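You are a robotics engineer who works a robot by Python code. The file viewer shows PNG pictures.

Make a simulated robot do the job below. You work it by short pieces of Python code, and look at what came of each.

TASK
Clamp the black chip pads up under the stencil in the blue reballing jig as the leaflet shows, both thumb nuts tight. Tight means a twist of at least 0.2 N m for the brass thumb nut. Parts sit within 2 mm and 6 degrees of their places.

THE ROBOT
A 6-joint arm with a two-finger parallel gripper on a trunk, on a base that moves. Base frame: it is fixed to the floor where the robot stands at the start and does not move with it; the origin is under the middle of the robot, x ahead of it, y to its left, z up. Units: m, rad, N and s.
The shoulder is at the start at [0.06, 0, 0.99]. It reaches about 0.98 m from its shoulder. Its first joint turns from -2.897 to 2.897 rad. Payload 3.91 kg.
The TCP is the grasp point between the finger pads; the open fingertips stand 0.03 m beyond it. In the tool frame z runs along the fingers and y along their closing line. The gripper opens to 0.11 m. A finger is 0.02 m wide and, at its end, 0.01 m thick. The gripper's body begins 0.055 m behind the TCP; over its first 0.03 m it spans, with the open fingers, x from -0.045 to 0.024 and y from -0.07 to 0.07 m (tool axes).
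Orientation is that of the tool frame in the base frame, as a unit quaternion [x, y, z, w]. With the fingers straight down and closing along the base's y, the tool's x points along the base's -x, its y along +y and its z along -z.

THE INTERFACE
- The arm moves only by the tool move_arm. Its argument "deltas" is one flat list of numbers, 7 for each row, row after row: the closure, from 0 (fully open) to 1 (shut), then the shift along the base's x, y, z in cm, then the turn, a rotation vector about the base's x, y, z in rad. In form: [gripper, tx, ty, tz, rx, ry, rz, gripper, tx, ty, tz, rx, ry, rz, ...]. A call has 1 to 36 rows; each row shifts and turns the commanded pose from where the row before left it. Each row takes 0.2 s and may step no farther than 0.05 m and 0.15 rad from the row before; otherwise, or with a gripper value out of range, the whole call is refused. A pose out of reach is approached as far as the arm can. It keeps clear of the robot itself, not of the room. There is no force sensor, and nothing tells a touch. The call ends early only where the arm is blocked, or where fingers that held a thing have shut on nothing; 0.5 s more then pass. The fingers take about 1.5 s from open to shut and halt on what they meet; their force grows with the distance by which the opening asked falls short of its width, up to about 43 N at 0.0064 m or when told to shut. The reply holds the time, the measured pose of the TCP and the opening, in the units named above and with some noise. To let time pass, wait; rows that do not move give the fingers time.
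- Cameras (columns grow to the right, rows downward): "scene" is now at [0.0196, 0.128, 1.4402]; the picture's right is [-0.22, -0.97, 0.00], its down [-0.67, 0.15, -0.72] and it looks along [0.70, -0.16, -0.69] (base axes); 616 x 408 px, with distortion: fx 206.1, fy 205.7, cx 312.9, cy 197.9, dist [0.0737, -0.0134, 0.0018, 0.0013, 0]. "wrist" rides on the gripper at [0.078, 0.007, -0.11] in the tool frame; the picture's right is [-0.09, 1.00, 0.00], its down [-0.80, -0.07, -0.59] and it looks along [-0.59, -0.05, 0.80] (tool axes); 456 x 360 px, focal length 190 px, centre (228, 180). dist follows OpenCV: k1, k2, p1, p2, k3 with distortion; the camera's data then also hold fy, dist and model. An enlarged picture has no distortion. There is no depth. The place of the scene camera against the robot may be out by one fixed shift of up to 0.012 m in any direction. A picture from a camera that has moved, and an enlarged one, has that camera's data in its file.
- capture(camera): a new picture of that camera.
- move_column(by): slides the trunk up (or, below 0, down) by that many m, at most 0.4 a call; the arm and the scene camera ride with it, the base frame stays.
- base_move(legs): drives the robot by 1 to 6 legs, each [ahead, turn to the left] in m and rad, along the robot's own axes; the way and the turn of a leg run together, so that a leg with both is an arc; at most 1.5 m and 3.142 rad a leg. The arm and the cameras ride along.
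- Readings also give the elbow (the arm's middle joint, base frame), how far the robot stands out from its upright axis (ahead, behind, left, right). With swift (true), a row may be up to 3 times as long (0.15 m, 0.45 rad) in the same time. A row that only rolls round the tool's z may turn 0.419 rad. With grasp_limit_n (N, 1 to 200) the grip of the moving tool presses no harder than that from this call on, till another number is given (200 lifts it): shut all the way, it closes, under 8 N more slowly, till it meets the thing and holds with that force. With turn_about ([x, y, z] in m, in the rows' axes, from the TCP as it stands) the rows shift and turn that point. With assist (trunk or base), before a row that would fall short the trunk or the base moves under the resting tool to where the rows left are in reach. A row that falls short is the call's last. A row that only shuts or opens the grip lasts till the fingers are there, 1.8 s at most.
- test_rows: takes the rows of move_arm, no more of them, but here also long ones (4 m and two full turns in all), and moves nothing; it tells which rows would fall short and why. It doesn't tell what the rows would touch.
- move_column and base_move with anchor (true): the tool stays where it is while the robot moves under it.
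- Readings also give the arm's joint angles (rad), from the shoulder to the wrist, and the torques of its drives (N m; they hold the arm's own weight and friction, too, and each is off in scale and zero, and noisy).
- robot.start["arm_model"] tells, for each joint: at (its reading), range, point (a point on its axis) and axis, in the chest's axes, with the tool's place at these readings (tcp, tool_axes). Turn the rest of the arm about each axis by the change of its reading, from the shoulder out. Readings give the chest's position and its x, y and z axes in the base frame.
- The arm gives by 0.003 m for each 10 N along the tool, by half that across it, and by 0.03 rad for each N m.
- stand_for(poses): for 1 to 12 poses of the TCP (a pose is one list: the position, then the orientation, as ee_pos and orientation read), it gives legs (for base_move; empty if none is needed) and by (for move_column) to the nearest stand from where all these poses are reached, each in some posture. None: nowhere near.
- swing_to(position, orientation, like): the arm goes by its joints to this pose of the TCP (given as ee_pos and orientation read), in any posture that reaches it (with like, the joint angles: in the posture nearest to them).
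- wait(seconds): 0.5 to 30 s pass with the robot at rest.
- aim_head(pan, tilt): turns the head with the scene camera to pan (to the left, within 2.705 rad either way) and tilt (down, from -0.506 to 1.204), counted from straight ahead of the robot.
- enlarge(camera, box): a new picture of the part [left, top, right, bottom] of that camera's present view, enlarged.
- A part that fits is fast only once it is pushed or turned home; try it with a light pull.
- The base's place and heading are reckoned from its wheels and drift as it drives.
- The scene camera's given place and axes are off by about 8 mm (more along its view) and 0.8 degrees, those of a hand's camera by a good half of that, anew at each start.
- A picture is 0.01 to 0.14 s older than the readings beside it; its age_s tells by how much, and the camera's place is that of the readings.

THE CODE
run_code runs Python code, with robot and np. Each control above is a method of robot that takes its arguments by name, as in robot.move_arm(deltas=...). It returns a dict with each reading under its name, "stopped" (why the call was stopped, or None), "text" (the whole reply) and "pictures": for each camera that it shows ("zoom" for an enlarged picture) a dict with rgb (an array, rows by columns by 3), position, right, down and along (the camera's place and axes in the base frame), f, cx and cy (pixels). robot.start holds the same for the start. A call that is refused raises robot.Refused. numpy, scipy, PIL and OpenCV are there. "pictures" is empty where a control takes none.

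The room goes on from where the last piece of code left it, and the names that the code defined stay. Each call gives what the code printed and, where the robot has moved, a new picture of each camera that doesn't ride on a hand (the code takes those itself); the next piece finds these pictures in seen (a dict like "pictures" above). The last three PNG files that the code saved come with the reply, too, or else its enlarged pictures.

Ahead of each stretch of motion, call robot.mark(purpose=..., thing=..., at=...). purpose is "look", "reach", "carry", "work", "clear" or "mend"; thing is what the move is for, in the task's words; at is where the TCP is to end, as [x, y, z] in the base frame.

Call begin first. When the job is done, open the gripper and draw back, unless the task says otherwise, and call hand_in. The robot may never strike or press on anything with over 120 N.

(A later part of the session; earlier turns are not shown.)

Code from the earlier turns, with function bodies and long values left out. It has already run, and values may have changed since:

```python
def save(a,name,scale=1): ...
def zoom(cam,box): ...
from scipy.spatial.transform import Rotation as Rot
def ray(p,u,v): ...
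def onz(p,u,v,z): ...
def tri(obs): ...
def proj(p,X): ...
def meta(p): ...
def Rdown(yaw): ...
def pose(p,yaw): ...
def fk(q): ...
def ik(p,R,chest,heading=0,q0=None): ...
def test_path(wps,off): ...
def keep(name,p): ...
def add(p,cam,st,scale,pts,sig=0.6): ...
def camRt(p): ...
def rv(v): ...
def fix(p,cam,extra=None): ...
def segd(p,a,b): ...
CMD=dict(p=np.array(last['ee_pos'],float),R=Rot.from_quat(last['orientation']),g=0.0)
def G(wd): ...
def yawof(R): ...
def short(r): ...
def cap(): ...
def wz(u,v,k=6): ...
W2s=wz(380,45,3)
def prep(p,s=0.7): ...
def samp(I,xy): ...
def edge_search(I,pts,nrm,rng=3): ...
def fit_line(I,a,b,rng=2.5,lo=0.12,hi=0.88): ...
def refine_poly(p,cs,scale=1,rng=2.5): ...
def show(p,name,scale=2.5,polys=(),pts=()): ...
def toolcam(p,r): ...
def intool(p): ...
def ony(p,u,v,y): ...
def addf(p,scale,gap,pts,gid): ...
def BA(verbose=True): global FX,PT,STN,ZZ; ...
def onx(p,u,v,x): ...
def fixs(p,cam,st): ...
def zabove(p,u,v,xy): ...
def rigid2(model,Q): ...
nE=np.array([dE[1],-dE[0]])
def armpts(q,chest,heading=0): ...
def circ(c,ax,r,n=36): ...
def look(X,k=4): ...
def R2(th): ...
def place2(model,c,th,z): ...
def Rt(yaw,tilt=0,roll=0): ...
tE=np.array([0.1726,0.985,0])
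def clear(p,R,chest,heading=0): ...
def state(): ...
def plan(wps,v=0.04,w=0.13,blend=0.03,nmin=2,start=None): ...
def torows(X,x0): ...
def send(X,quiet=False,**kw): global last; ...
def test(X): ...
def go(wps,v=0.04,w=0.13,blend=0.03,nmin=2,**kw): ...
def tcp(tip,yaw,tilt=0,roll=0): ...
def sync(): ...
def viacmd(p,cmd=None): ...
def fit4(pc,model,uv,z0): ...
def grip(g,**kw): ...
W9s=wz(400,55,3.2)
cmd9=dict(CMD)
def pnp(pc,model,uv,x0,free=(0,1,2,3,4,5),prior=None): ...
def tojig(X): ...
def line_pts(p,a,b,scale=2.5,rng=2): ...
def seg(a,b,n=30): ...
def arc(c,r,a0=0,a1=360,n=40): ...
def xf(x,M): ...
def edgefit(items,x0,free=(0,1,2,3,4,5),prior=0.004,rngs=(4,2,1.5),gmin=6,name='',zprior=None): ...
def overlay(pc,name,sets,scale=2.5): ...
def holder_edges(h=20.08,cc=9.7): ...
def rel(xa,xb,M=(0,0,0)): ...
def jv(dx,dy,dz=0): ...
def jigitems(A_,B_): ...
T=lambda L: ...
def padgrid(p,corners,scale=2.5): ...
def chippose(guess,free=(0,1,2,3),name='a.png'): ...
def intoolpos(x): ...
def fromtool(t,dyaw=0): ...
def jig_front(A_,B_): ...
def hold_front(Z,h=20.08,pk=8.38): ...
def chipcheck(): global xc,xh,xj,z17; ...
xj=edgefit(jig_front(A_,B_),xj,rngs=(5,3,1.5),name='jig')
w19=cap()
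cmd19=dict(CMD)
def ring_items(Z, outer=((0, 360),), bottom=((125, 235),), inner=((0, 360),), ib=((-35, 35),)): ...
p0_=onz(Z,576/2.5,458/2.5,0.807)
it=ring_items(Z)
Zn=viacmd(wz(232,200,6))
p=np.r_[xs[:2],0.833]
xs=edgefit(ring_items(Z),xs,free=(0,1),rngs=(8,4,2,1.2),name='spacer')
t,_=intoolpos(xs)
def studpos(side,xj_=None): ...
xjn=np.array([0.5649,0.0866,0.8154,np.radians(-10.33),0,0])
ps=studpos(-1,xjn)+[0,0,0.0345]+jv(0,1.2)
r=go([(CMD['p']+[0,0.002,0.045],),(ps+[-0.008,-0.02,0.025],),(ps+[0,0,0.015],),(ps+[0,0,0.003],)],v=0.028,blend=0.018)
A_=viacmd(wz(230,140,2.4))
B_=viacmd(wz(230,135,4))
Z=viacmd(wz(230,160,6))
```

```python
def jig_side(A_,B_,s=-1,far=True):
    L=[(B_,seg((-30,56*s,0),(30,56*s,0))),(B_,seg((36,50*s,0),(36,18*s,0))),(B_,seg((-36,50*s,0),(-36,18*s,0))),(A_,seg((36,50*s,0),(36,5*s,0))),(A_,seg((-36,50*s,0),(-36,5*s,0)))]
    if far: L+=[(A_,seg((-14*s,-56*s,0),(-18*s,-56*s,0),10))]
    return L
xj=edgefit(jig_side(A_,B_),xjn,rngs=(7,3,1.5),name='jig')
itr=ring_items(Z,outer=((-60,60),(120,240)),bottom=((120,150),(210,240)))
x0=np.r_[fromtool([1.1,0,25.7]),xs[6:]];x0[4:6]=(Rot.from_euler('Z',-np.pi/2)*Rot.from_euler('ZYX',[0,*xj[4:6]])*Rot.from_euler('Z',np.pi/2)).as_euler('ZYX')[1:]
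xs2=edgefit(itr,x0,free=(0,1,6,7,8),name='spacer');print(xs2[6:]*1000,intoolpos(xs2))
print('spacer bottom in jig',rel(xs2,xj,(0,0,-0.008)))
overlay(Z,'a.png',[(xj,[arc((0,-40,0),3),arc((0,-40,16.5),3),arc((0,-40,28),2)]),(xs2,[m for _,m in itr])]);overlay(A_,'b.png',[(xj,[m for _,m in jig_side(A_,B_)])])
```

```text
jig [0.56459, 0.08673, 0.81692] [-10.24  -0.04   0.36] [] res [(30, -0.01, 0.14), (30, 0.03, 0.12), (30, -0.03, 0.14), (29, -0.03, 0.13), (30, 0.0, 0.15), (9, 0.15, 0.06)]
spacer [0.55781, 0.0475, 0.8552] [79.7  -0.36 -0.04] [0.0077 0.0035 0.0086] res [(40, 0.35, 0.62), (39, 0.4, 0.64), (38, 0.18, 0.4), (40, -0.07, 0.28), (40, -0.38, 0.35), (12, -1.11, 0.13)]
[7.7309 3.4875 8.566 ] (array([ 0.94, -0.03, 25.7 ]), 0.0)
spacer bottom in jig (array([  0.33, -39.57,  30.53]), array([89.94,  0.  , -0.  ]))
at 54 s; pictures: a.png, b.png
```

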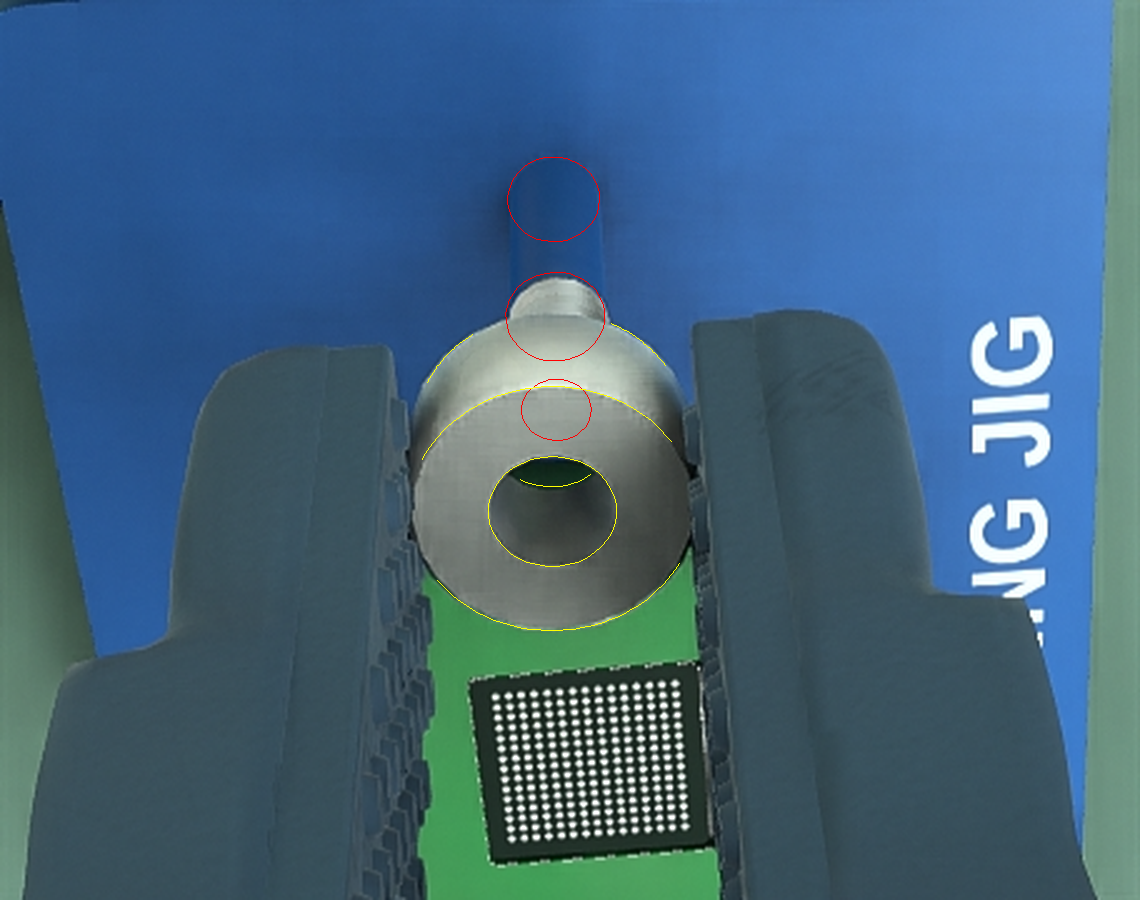

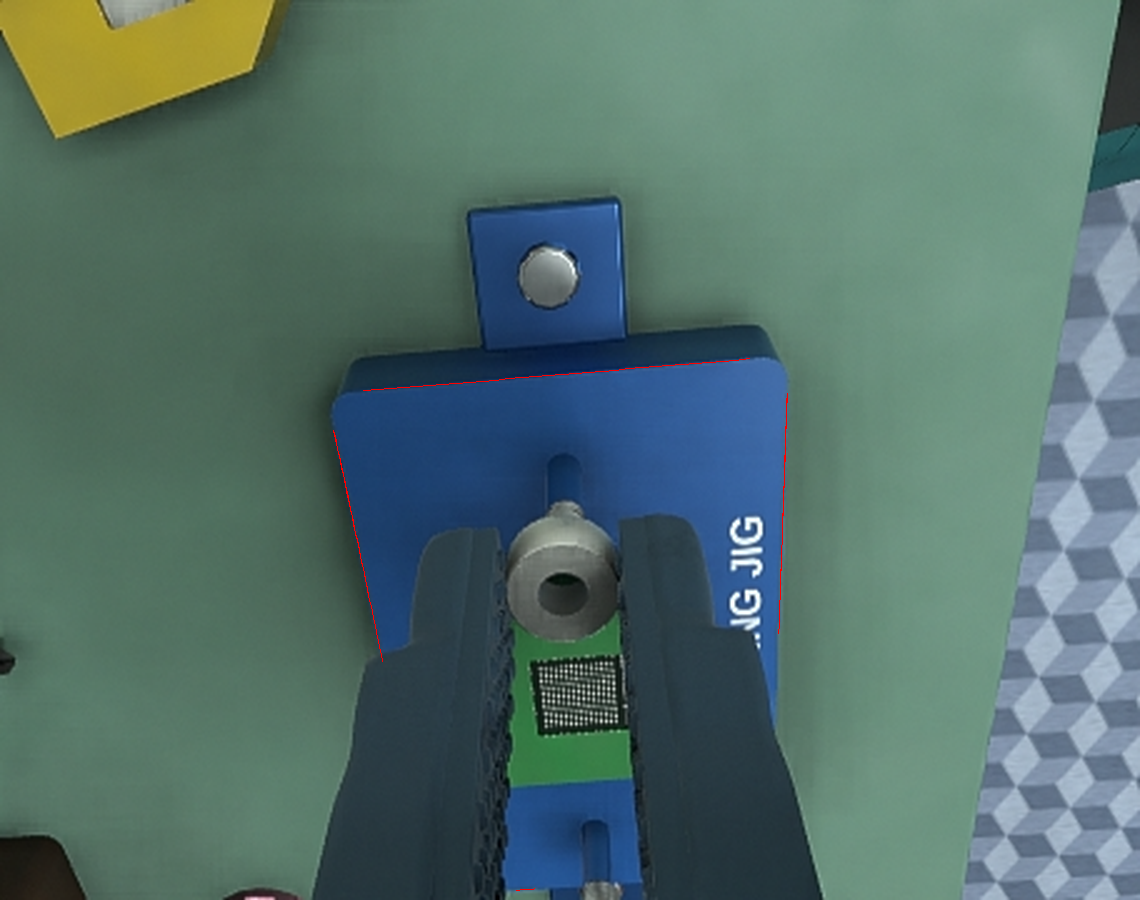

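```python
p=CMD['p']+jv(-0.35,-0.43)
r=go([(p+[0,0,-0.0015],),(p+[0,0,-0.011],)],v=0.004,blend=0.001)
def spcheck(t,side=-1,dyaw=0):
    global xj,xs2,Z,A_,B_
    A_=viacmd(wz(230,140,2.4));B_=viacmd(wz(230,140,3.6));Z=viacmd(wz(230,160,6))
    xj=edgefit(jig_side(A_,B_,side,False),xj,rngs=(7,3,1.5),name='jig')
    x0=np.r_[fromtool(t),0.00775,0.0035,0.0084]
    itr=ring_items(Z,outer=((120,240),(30,60),(-60,-30)),bottom=((120,150),(210,240)),inner=((110,250),),ib=())
    xs2=edgefit(itr,x0,free=(0,1),name='spacer');print(intoolpos(xs2),'spacer bottom in jig',rel(xs2,xj,(0,0,-0.008)))
    overlay(Z,'a.png',[(xj,[arc((0,40*side,28),2)]),(xs2,[m for _,m in itr])])
spcheck([0.94,0,25.7])
```

```text
t=55.2 stop=None pos=[0.5569, 0.0469, 0.8686] cmd=[0.5575 0.0481 0.8699] ypr=[79.77  0.44  0.37] cmdyaw=79.70 gap=0.0147 q=[-0.124, 0.304, 0.0, 2.25, -0.009, 0.597, -1.26] tau=[0.06, -14.86, -0.05, -6.34, -0.12, -0.04, 0.08] chest=[0.1103, 0.0003, 0.99]
jig [0.56503, 0.08674, 0.81682] [-10.28  -0.08   0.37] [] res [(30, -0.04, 0.16), (30, 0.03, 0.08), (30, -0.01, 0.18), (27, 0.0, 0.36), (30, -0.01, 0.14)]
spacer [0.55739, 0.04713, 0.8442] [79.7  0.   0. ] [0.0077 0.0035 0.0084] res [(40, 0.07, 0.54), (40, -0.96, 0.78), (40, -0.12, 0.46), (37, -0.28, 0.56), (40, -0.06, 0.24), (40, -0.22, 0.29)]
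(array([ 0.95, -0.04, 25.7 ]), 0.0) spacer bottom in jig (array([ -0.41, -40.22,  19.64]), array([89.98,  0.37,  0.08]))
at 55 s; pictures: scene, a.png
```

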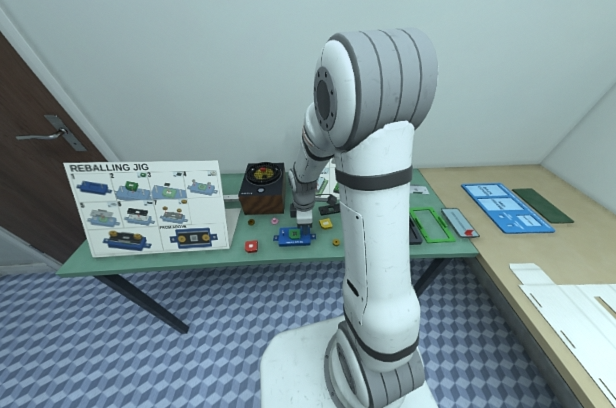

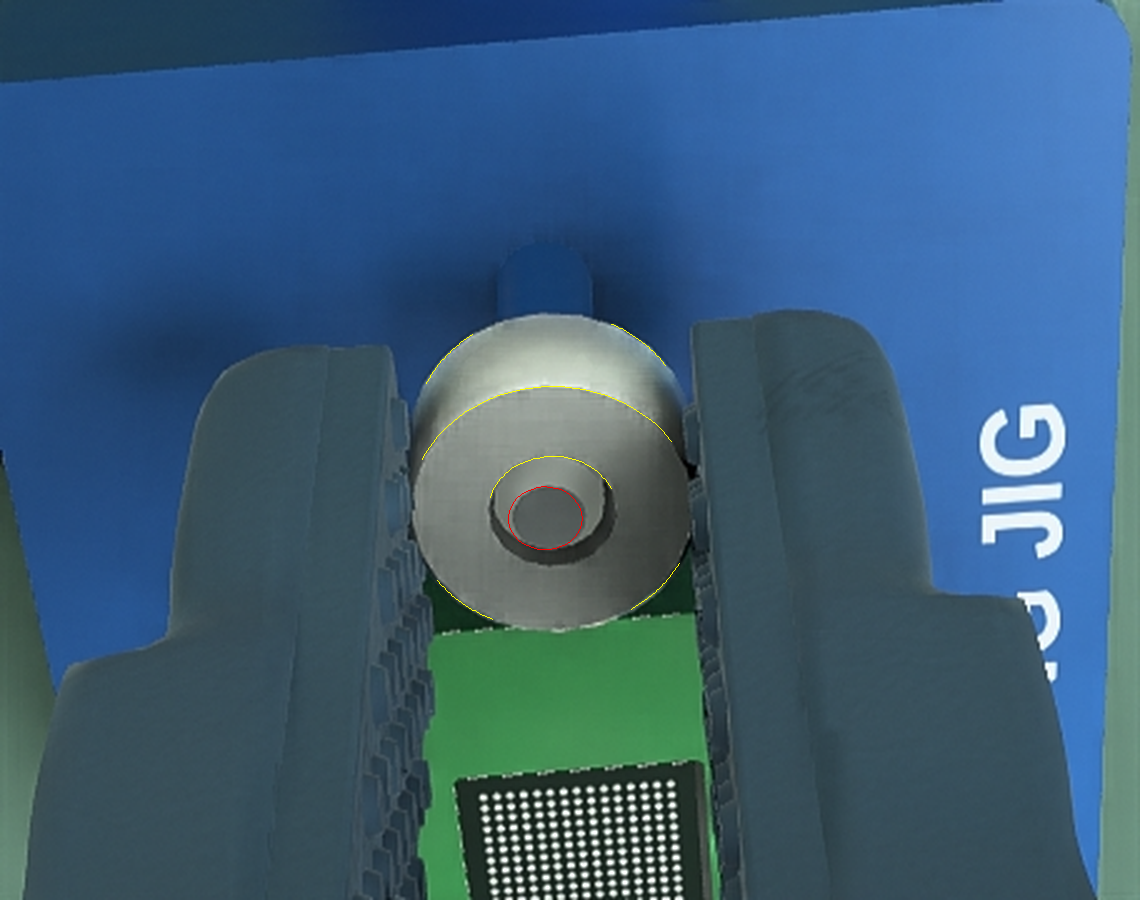

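```python
r=go([(CMD['p']+jv(0.2,0.15,-19.6),)],v=0.008)
spcheck([0.94,0,25.7])
robot.mark(purpose='clear',thing='white spacer',at=[0.557,0.048,0.92])
r=grip(G(0.024))
Z=viacmd(wz(230,160,5));save(Z['rgb'],'b.png',2.5)
sp2,e=tri([(viacmd(W9s,cmd9),655.5/2.5,636/2.5),(fixs(W2s,'w',2),733.5/2.5,308.5/2.5)]);print(sp2,e)
f9=viacmd(W9s,cmd9);print(onz(f9,655.5/2.5,636/2.5,0.8072),onz(fixs(W2s,'w',2),733.5/2.5,308.5/2.5,0.8072))
print('edge',[onz(f9,u/2.5,v/2.5,0.7992)[:2]@nE for u,v in [(200,896),(1139,600)]],'red',onz(f9,925/2.5,255/2.5,0.7992))
```

```text
t=56.5 stop=None pos=[0.5585, 0.049, 0.8491] cmd=[0.5577 0.0482 0.8503] ypr=[79.77  0.44  0.37] cmdyaw=79.70 gap=0.0147 q=[-0.124, 0.347, 0.0, 2.258, -0.01, 0.543, -1.26] tau=[0.13, -15.77, 0.15, -5.87, -0.1, -0.01, 0.07] chest=[0.1103, 0.0003, 0.99]
jig [0.56478, 0.08664, 0.81654] [-10.27  -0.14   0.38] [] res [(30, -0.01, 0.19), (30, 0.06, 0.09), (30, 0.0, 0.14), (28, -0.04, 0.28), (30, -0.01, 0.16)]
spacer [0.5576, 0.04725, 0.8246] [79.7  0.   0. ] [0.0077 0.0035 0.0084] res [(40, 0.05, 0.55), (40, -0.23, 0.57), (40, 0.2, 0.41), (37, 0.2, 0.58), (40, 0.04, 0.27), (40, -0.28, 0.29)]
(array([ 0.94, -0.02, 25.7 ]), 0.0) spacer bottom in jig (array([ -0.05, -40.04,   0.32]), array([89.97,  0.38,  0.14]))
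t=57.1 stop=None pos=[0.5586, 0.0491, 0.8489] cmd=[0.5577 0.0482 0.8503] ypr=[79.77  0.44  0.37] cmdyaw=79.70 gap=0.0239 q=[-0.124, 0.347, 0.0, 2.258, -0.01, 0.543, -1.26] tau=[0.25, -15.8, 0.09, -6.21, -0.11, 0.09, 0.09] chest=[0.1103, 0.0002, 0.99]
[1.0215 0.518  0.8148] [0.0003784471461389278, 0.0003784471461388978]
[1.0265 0.5228 0.8072] [1.0256 0.5215 0.8072]
edge [np.float64(0.9481399065301264), np.float64(0.9486812222103104)] red [0.9893 0.5626 0.7992]
at 57 s; pictures: scene, a.png, b.png
```

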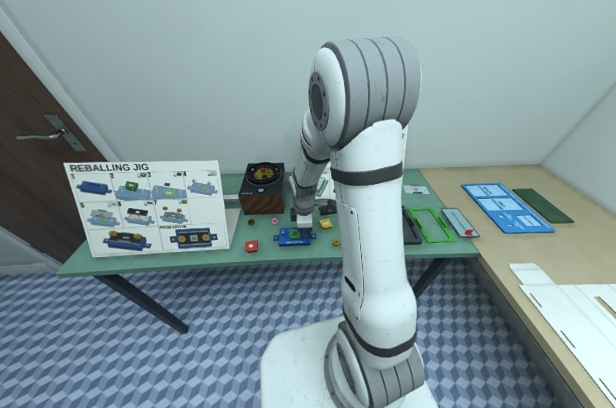

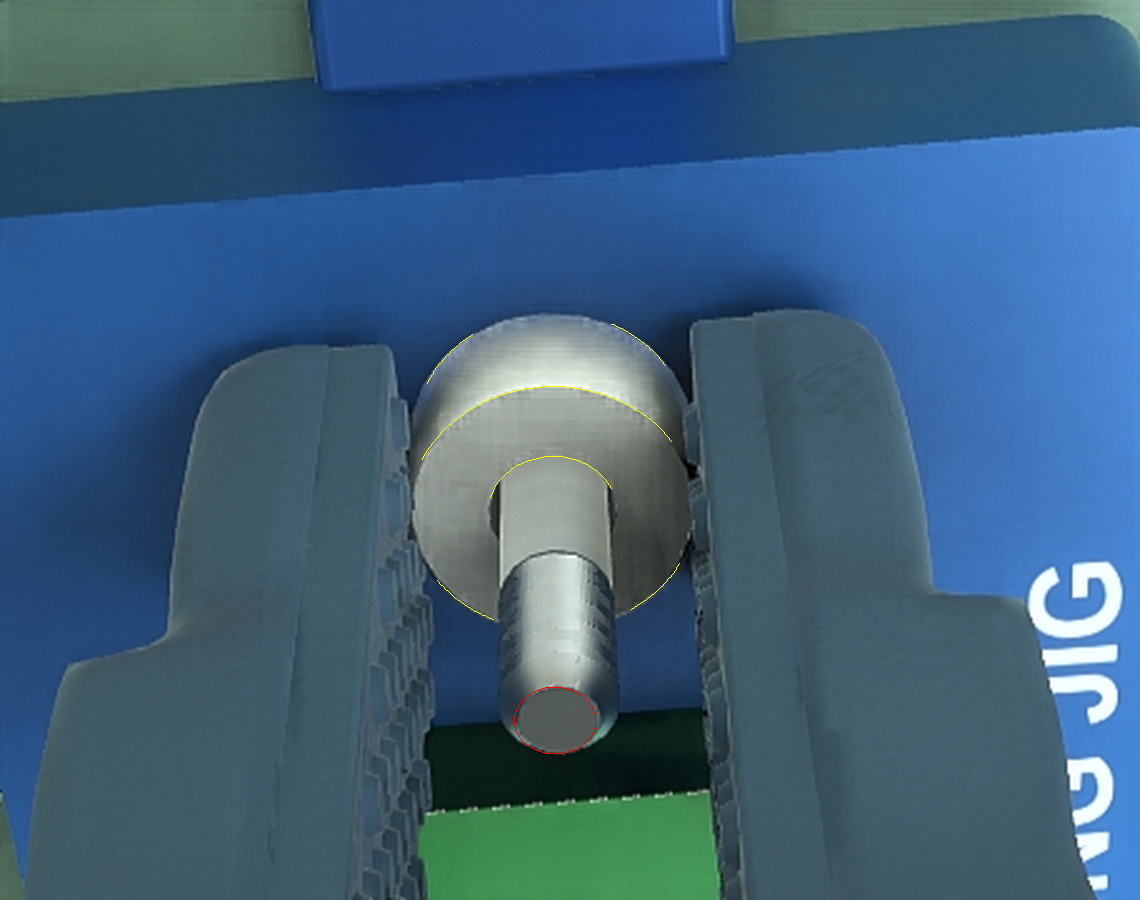

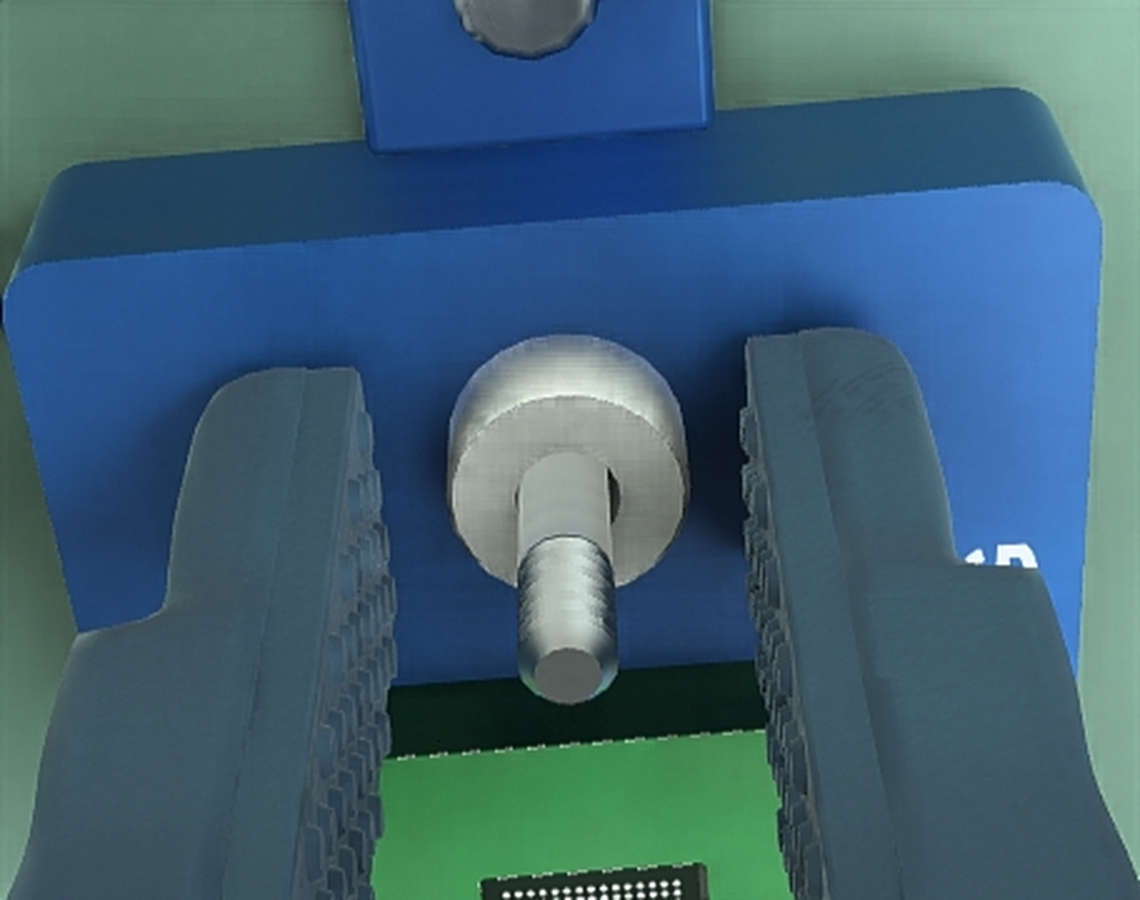

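```python
f19=viacmd(w19,cmd19)
for z in (0.2,0.25,0.3):
    print(z,[onz(f19,u/2.5,v/2.5,z)[:2] for u,v in [(722,310),(760,345),(990,295),(770,30),(968,88),(945,243),(1095,55)]])
print('red top',zabove(f9,1070/2.5,288/2.5,[0.9893,0.5626]))
sp2=np.array([1.0255,0.5215,0.807]);yt=np.radians(-10);t2=np.radians(18)
pg2=tcp(sp2+[0.003*nE[0],0.003*nE[1],-0.002],yt,t2)
for L,H in [(0.28,0.8),(0.29,0.95),(0.31,0.9),(0.31,1.1)]:
    Rr=L/H;b=np.array([0.11+Rr*np.sin(H),Rr*(1-np.cos(H))])
    cs=[b+R2(H)@a for a in [(0.17,-0.16),(0.11,-0.215),(0.17,0.16),(0.11,0.215),(-0.1,-0.215)]]
    print(L,H,b,'tx',b@nE,'chest',[(round(float(a@nE),3),round(float(a@tE[:2]),3)) for a in cs])
    print('   ',clear(pg2,Rt(yt,t2),[*b,1.18],H));print('   ',clear(pg2+[-0.04,0,0.2],Rt(yt,t2),[*b,1.18],H))
```

```text
0.2 [array([0.3063, 0.1384]), array([0.2488, 0.2166]), array([-0.1071,  0.2249]), array([ 0.2248, -0.1926]), array([-0.0158, -0.0708]), array([-0.023 ,  0.1217]), array([-0.1589, -0.0655])]
0.25 [array([0.3175, 0.1167]), array([0.2638, 0.1897]), array([-0.0685,  0.1974]), array([ 0.2413, -0.1924]), array([ 0.0168, -0.0787]), array([0.01  , 0.1011]), array([-0.1168, -0.0737])]
0.3 [array([0.3286, 0.0949]), array([0.2787, 0.1627]), array([-0.0299,  0.1699]), array([ 0.2579, -0.1922]), array([ 0.0493, -0.0865]), array([0.043 , 0.0804]), array([-0.0748, -0.0819])]
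red top [0.9902 0.5619 0.8269]
0.28 0.8 [0.3611 0.1062] tx 0.3373300996861457 chest [(0.565, 0.217), (0.577, 0.137), (0.301, 0.397), (0.221, 0.379), (0.459, -0.037)]
    {'q': array([ 0.19,  1.25,  0.  ,  1.13, -0.41,  0.57,  1.11]), 'err': np.float64(0.0), 'forearm': np.float64(0.139), 'wall': np.float64(0.007), 'cam_leaf': np.float64(0.192)}
    {'q': array([ 0.16,  0.84,  0.  ,  1.37, -0.34,  0.74,  1.05]), 'err': np.float64(0.0), 'forearm': np.float64(0.225), 'wall': np.float64(0.046), 'cam_leaf': np.float64(0.11)}
0.29 0.95 [0.3583 0.1277] tx 0.3308838540394352 chest [(0.549, 0.272), (0.572, 0.194), (0.26, 0.41), (0.185, 0.38), (0.481, 0.004)]
    {'q': array([ 0.39,  1.23,  0.  ,  1.17, -0.42,  0.54,  1.08]), 'err': np.float64(0.0), 'forearm': np.float64(0.14), 'wall': np.float64(0.007), 'cam_leaf': np.float64(0.192)}
    {'q': array([ 0.35,  0.82,  0.  ,  1.41, -0.34,  0.71,  1.01]), 'err': np.float64(0.0), 'forearm': np.float64(0.225), 'wall': np.float64(0.046), 'cam_leaf': np.float64(0.11)}
0.31 0.9 [0.3798 0.1303] tx 0.3516125107340436 chest [(0.573, 0.267), (0.593, 0.188), (0.292, 0.42), (0.215, 0.393), (0.493, 0.003)]
    {'q': array([ 0.32,  1.19,  0.  ,  1.27, -0.47,  0.49,  1.15]), 'err': np.float64(0.0), 'forearm': np.float64(0.148), 'wall': np.float64(0.007), 'cam_leaf': np.float64(0.192)}
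    {'q': array([ 0.28,  0.78,  0.  ,  1.5 , -0.36,  0.68,  1.05]), 'err': np.float64(0.0), 'forearm': np.float64(0.225), 'wall': np.float64(0.046), 'cam_leaf': np.float64(0.11)}
0.31 1.1 [0.3612 0.154 ] tx 0.3291555075099883 chest [(0.532, 0.33), (0.567, 0.256), (0.226, 0.423), (0.156, 0.382), (0.505, 0.055)]
    {'q': array([ 0.58,  1.21,  0.  ,  1.23, -0.43,  0.5 ,  1.05]), 'err': np.float64(0.0), 'forearm': np.float64(0.142), 'wall': np.float64(0.007), 'cam_leaf': np.float64(0.192)}
    {'q': array([ 0.55,  0.79,  0.  ,  1.47, -0.34,  0.67,  0.97]), 'err': np.float64(0.0), 'forearm': np.float64(0.225), 'wall': np.float64(0.046), 'cam_leaf': np.float64(0.11)}
at 57 s; pictures: none, as the robot has not moved
```

```python
robot.mark(purpose='reach',thing='second white spacer',at=[float(a) for a in pg2])
r=go([(CMD['p']+[0,0,0.045],),([0.59,0.03,0.975],np.radians(10),G(0.032))],v=0.03,blend=0.012)
last=robot.move_column(by=0.19);print(short(last))
assert last['ee_pos'][2]>1.15 and not last['stopped']
last=robot.base_move(legs=[[0.28,0.8]]);print(last['text']);sync();print(CMD['p'],np.degrees(CMD['yaw']))
w20=cap();save(w20['rgb'],'a.png',2.5)
```

```text
t=60.1 stop=None pos=[0.5907, 0.0293, 0.9738] cmd=[0.59  0.03  0.975] ypr=[10.21  0.23  0.02] cmdyaw=10.00 gap=0.0328 q=[-0.068, 0.176, 0.0, 2.056, 0.0, 0.913, -0.11] tau=[0.3, -14.13, -0.01, -8.37, -0.08, -0.02, 0.02] chest=[0.1102, 0.0002, 0.99]
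t=63.0 stop=None pos=[0.5907, 0.029, 1.1629] cmd=[0.59  0.03  0.975] ypr=[10.21  0.24 -0.09] cmdyaw=10.00 gap=0.0328 q=[-0.07, 0.178, 0.0, 2.056, 0.0, 0.911, -0.11] tau=[0.27, -14.4, 0.09, -8.6, -0.08, 0.17, 0.08] chest=[0.1095, 0.001, 1.1797]
time_s: 66.1
ee_pos: [0.6908, 0.4622, 1.1658]
orientation: [-0.473, 0.881, -0.001, -0.002]
finger_gap: 0.0328
joint angles: [-0.07, 0.176, 0.0, 2.058, 0.0, 0.911, -0.11]
joint torques: [0.19, -13.89, 0.0, -8.45, -0.1, 0.05, 0.1]
elbow: [0.4911, 0.218, 1.5659]
trunk travel left (down, up): [-0.605, 0.005]
robot x, y, heading: [0.3796, 0.0928, 0.802]
stands out: [0.529, 0.26, 0.263, 0.263]
chest position: [0.3789, 0.0931, 1.1803]
chest axes: [[0.693, 0.7209, 0.0001], [-0.7209, 0.693, -0.0002], [-0.0002, 0.0001, 1.0]]
head pan, tilt: [-0.225, 0.763]
[0.6908 0.4622 1.1658] 56.46182030980896
at 66 s; pictures: scene, a.png
```

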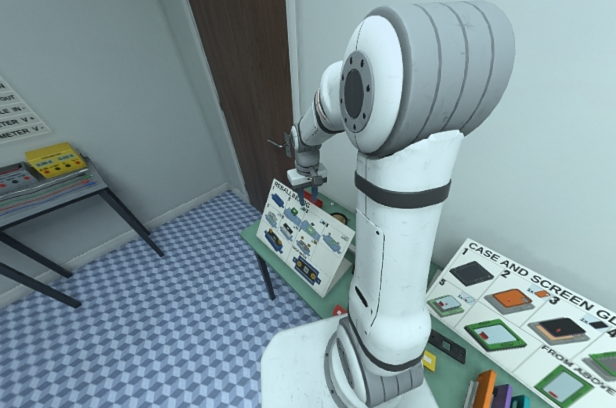

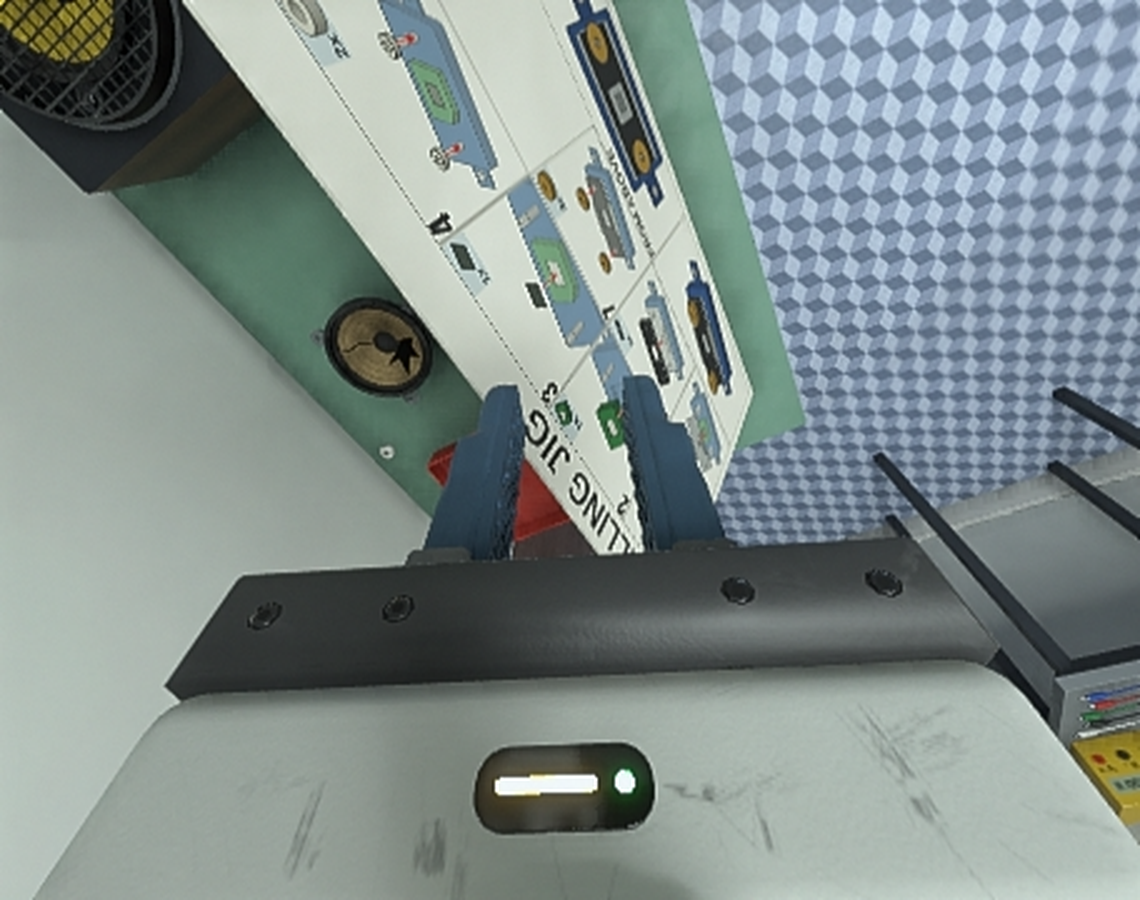

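```python
s_=onz(fix(w20,'w'),387/2.5,452/2.5,0.807);print(s_,s_-sp2)
assert np.linalg.norm(s_-sp2)<0.02
X=plan([([0.93,0.515,1.15],np.radians(0),None,np.radians(10)),(pg2+[-0.035,0.005,0.19],yt,None,t2),(pg2+[-0.018,0.003,0.075],)],v=0.04,blend=0.06)
print(test(X));r=send(X)
w21=cap();save(w21['rgb'],'a.png',2.5)
Z=viacmd(look(sp2,6));show(Z,'b.png',2.5,pts=proj(Z,sp2))
```

```text
[1.0242 0.5254 0.807 ] [-0.0013  0.0039  0.    ]
every row is in reach
t=70.1 stop=None pos=[1.001, 0.5234, 0.907] cmd=[1.0013 0.5256 0.9085] ypr=[ -9.98 -17.91  -0.05] cmdyaw=-10.00 gap=0.0328 q=[0.152, 1.065, 0.0, 1.306, -0.415, 0.599, 1.152] tau=[0.4, -29.13, 0.1, -7.61, -0.24, -0.19, 0.07] chest=[0.3792, 0.0931, 1.1804]
at 70 s; pictures: scene, a.png, b.png
```

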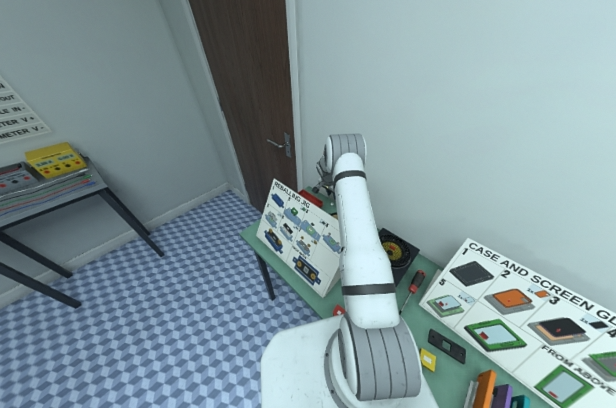

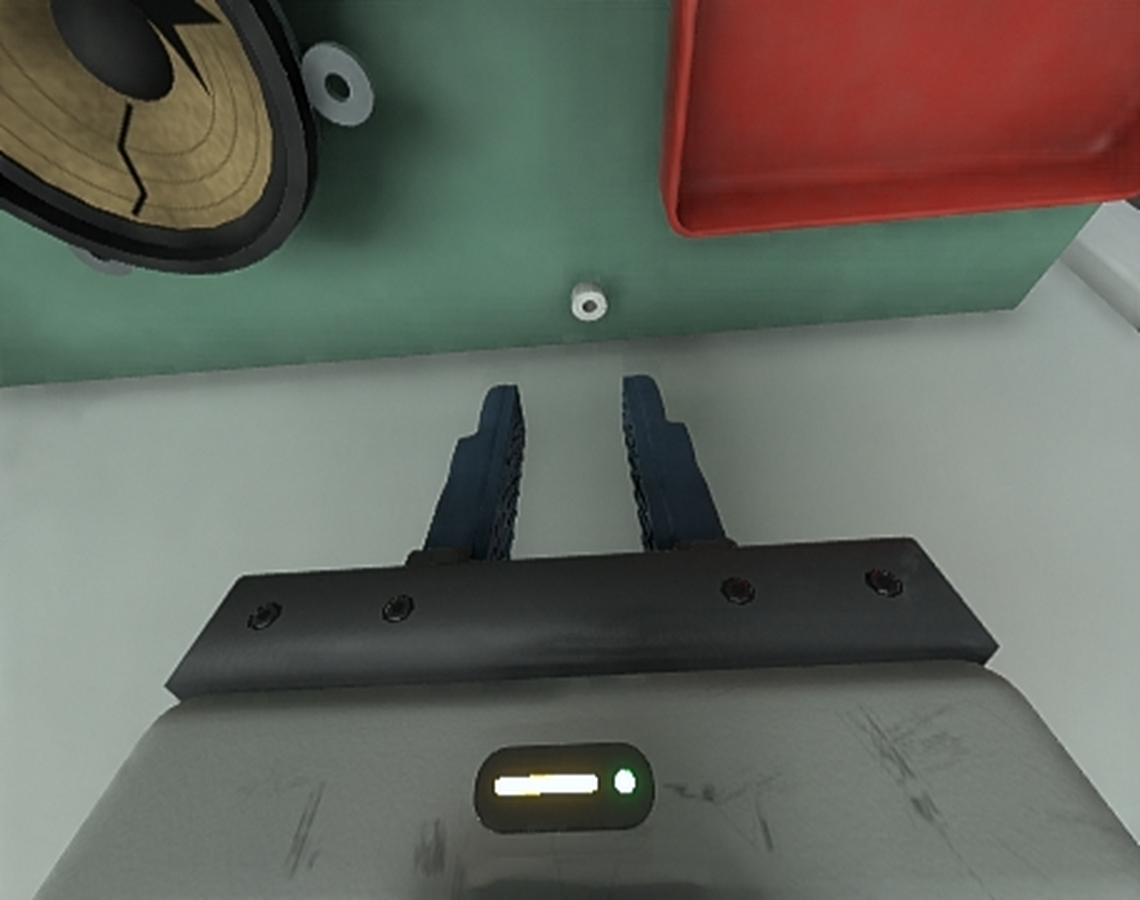

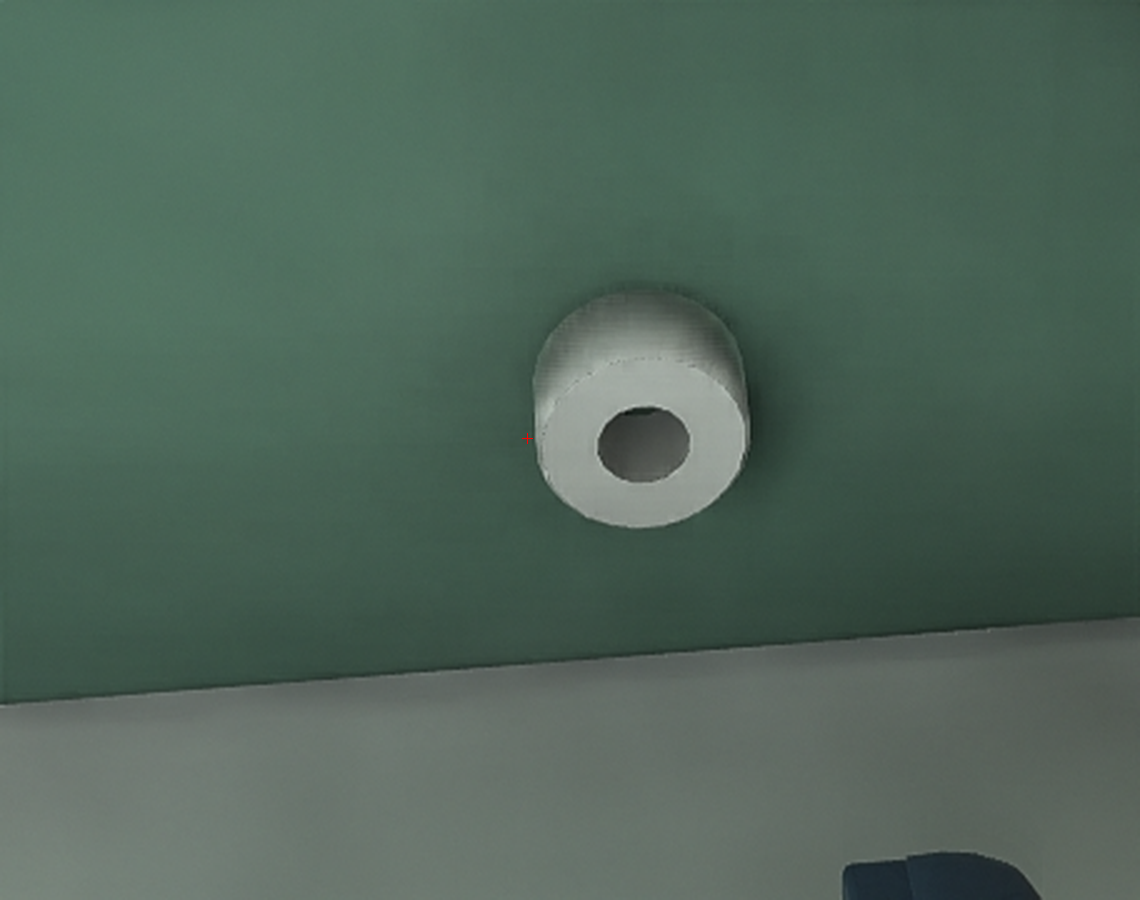

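```python
p0_=onz(Z,644/2.5,444/2.5,0.8085)
def ring2(Z): return ring_items(Z,outer=((-70,70),),bottom=(),ib=())
xs=edgefit(ring2(Z),[*p0_,CMD['yaw'],0,0,0.0078,0.0035,0.0082],free=(0,1,6,7),name='spacer');print(xs[6:]*1000)
E=[onz(Z,*a,0.8005) for a in line_pts(Z,(20,702),(1120,619))];print([(e-xs[:3])[:2]@nE for e in E])
Z21=Z;uv21=proj(Z,xs[:3])[0]
pg2=tcp(xs[:3]+[0.003*nE[0],0.003*nE[1],-0.002],yt,t2);print(pg2)
robot.mark(purpose='reach',thing='second white spacer',at=[float(a) for a in pg2])
r=go([(pg2+[-0.002,0,0.03],None,G(0.028)),(pg2+[0,0,0.011],)],v=0.02,blend=0.01)
Z=viacmd(look(xs[:3],6))
xs=edgefit(ring2(Z),xs,free=(0,1),rngs=(9,5,2,1.5),name='spacer');xs=edgefit(ring2(Z),xs,free=(0,1,6,7),name='spacer');print(xs[6:]*1000)
overlay(Z,'a.png',[(xs,[m for _,m in ring_items(Z)])]);print(tri([(Z21,*uv21),(Z,*proj(Z,xs[:3])[0])]))
```

```text
spacer [1.02732, 0.52999, 0.8085] [-10.   0.   0.] [0.0077 0.0034 0.0082] res [(40, 0.05, 0.23), (40, 0.04, 0.16)]
[7.6855 3.4353 8.2   ]
[np.float64(0.02737471681756769), np.float64(0.02770797616023502)]
[1.0211 0.5311 0.835 ]
t=71.7 stop=None pos=[1.0212, 0.5289, 0.8448] cmd=[1.0211 0.5311 0.846 ] ypr=[ -9.98 -17.8   -0.06] cmdyaw=-10.00 gap=0.0299 q=[0.162, 1.225, 0.0, 1.148, -0.414, 0.592, 1.143] tau=[-0.04, -29.92, 0.13, -7.56, -0.35, -0.19, 0.11] chest=[0.3793, 0.0932, 1.1804]
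spacer [1.02666, 0.5292, 0.8085] [-10.   0.   0.] [0.0077 0.0034 0.0082] res [(40, 0.05, 0.29), (40, -0.11, 0.2)]
spacer [1.02667, 0.5292, 0.8085] [-10.   0.   0.] [0.0077 0.0035 0.0082] res [(40, 0.04, 0.3), (40, 0.03, 0.2)]
[7.6777 3.4567 8.2   ]
(array([1.0271, 0.5296, 0.8084]), [0.0004835772535803961, 0.00048357725358048686])
at 72 s; pictures: scene, a.png
```

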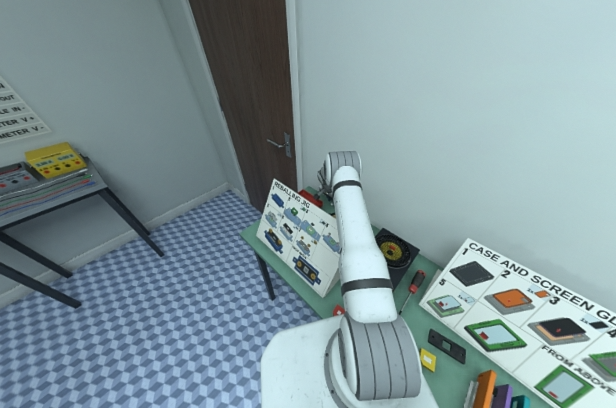

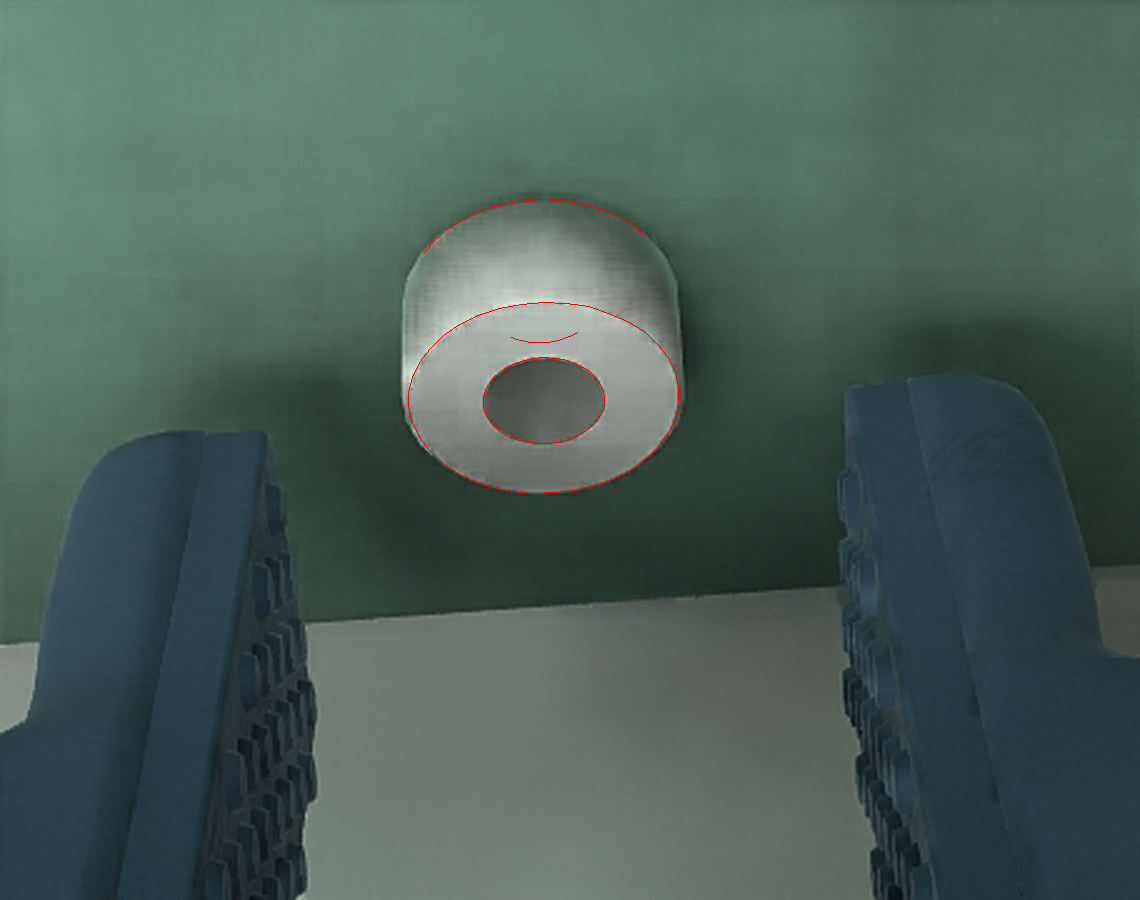

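```python
pg2=tcp(xs[:3]+[0.003*nE[0],0.003*nE[1],-0.0024],yt,t2)
r=go([(pg2+[0,0,0.005],None,G(0.024)),(pg2,)],v=0.007,blend=0.003)
Z=viacmd(wz(230,155,6));xs0=xs.copy();xs=edgefit(ring2(Z),xs,free=(0,1),rngs=(9,5,2,1.5),name='spacer');t,_=intoolpos(xs);print(t)
overlay(Z,'a.png',[(xs,[m for _,m in ring2(Z)])])
white=samp(prep(Z),proj(Z,xf(xs,np.array([[0.0055,0,0],[-0.0055,0,0],[0,0.0055,0],[0,-0.0055,0]]))));print(white)
assert np.linalg.norm(xs[:2]-xs0[:2])<0.0015 and (white[:,1]-white[:,0]).max()<14
r=grip(1.0,grasp_limit_n=20)
Z=viacmd(wz(230,155,6));xs=edgefit(ring2(Z),xs,free=(0,1),rngs=(6,2,1.5),name='spacer');tsp,_=intoolpos(xs);print(tsp)
overlay(Z,'b.png',[(xs,[m for _,m in ring_items(Z,ib=())])]);Zg2=Z
```

```text
t=73.0 stop=None pos=[1.0205, 0.5289, 0.8333] cmd=[1.0205 0.5303 0.8346] ypr=[ -9.98 -17.8   -0.06] cmdyaw=-10.00 gap=0.0237 q=[0.162, 1.244, 0.0, 1.141, -0.422, 0.581, 1.154] tau=[0.2, -29.25, -0.03, -8.18, -0.24, -0.1, 0.05] chest=[0.3793, 0.0933, 1.1803]
spacer [1.02686, 0.5291, 0.8085] [-10.   0.   0.] [0.0077 0.0035 0.0082] res [(40, 0.06, 0.36), (37, 0.19, 0.53)]
[ 1.91 -0.07 26.86]
[[ 67.0176  71.6236  68.1215]
 [135.6701 142.6322 136.2856]
 [100.1646 106.3823 100.6356]
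 [ 83.6583  89.5567  83.8081]]
t=74.0 stop=None pos=[1.0201, 0.5285, 0.8329] cmd=[1.0205 0.5303 0.8346] ypr=[ -9.96 -17.8   -0.18] cmdyaw=-10.00 gap=0.0149 q=[0.162, 1.246, 0.0, 1.141, -0.422, 0.581, 1.154] tau=[0.05, -30.59, 0.08, -7.51, -0.32, -0.12, 0.07] chest=[0.3793, 0.0932, 1.1803]
spacer [1.02744, 0.52904, 0.8085] [-10.   0.   0.] [0.0077 0.0035 0.0082] res [(40, -0.01, 0.28), (28, -0.04, 0.48)]
[ 1.36 -0.03 27.03]
at 74 s; pictures: scene, a.png, b.png
```

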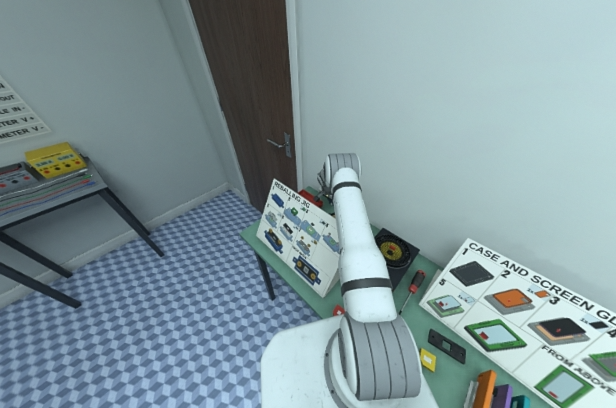

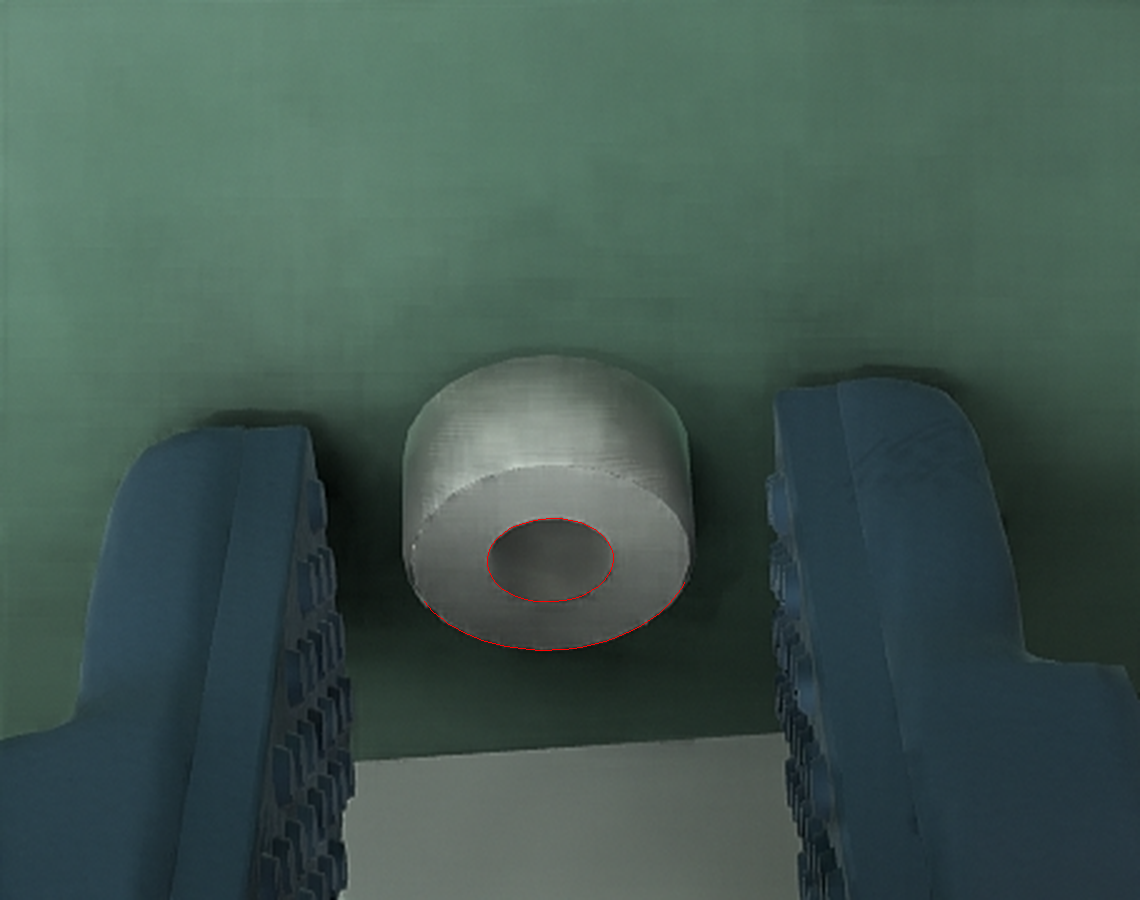

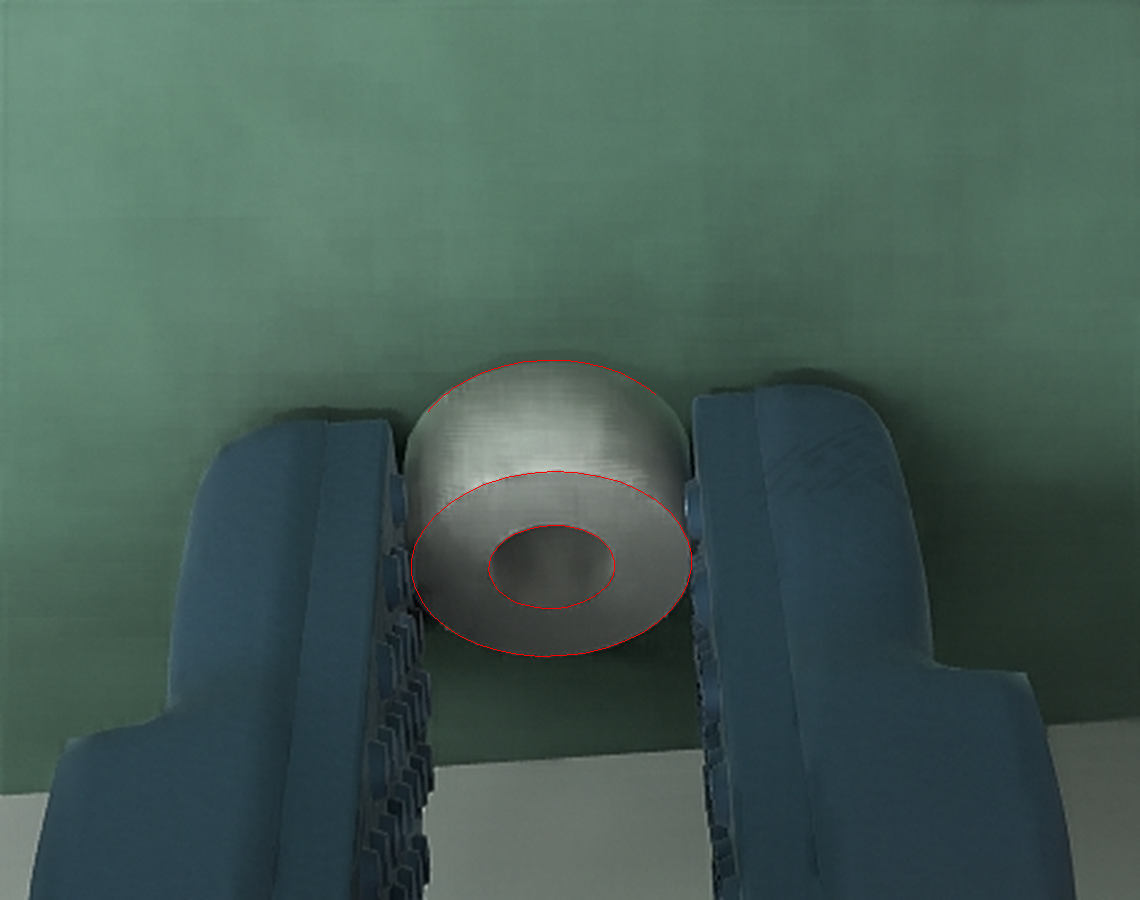

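```python
robot.mark(purpose='carry',thing='second white spacer',at=[0.571,0.118,0.849])
X=plan([(CMD['p']+[-0.004,0,0.035],),(CMD['p']+[-0.04,0.005,0.19],),([0.94,0.51,1.17],np.radians(15)),([0.70,0.47,1.17],np.radians(80))],v=0.04,blend=0.05)
print(test(X));r=send(X)
Z=viacmd(wz(230,155,6));save(Z['rgb'],'a.png',2)
assert 0.013<r['finger_gap']<0.017 and not r['stopped'] and r['ee_pos'][2]>1.16
last=robot.base_move(legs=[[-0.29,-0.8]]);print(last['text'])
assert not last['stopped'] and last['ee_pos'][1]<0.12 and last['ee_pos'][0]<0.66
last=robot.move_column(by=-0.19);sync();print(short(last))
w22=cap();save(w22['rgb'],'b.png',2.5)
```

```text
every row is in reach
t=78.4 stop=None pos=[0.6998, 0.4702, 1.1675] cmd=[0.7  0.47 1.17] ypr=[ 79.95 -17.46   0.23] cmdyaw=80.00 gap=0.0149 q=[0.016, 0.094, 0.0, 2.182, 0.298, 0.635, -0.826] tau=[0.49, -11.91, 0.13, -8.91, 0.06, -0.09, 0.11] chest=[0.3791, 0.0933, 1.1803]
time_s: 81.4
ee_pos: [0.6119, 0.0086, 1.1675]
orientation: [-0.293, 0.944, 0.045, 0.148]
finger_gap: 0.0149
joint angles: [0.016, 0.093, 0.0, 2.185, 0.297, 0.627, -0.826]
joint torques: [0.58, -12.2, 0.1, -8.51, 0.16, -0.06, 0.05]
elbow: [0.2565, -0.0237, 1.5741]
trunk travel left (down, up): [-0.605, 0.005]
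robot x, y, heading: [0.1219, -0.0248, 0.014]
stands out: [0.529, 0.26, 0.263, 0.263]
chest position: [0.1197, -0.0255, 1.1792]
chest axes: [[1.0, 0.0098, -0.0003], [-0.0098, 1.0, 0.0004], [0.0003, -0.0004, 1.0]]
head pan, tilt: [-0.225, 0.763]
t=84.3 stop=None pos=[0.6136, 0.009, 0.9791] cmd=[0.6136 0.009  0.9791] ypr=[ 34.3  -17.87  -0.22] cmdyaw=34.30 gap=0.0149 q=[0.014, 0.091, 0.0, 2.182, 0.295, 0.63, -0.822] tau=[0.33, -12.0, 0.04, -8.18, 0.14, -0.27, 0.04] chest=[0.1207, -0.024, 0.9896]
at 84 s; pictures: scene, a.png, b.png
```

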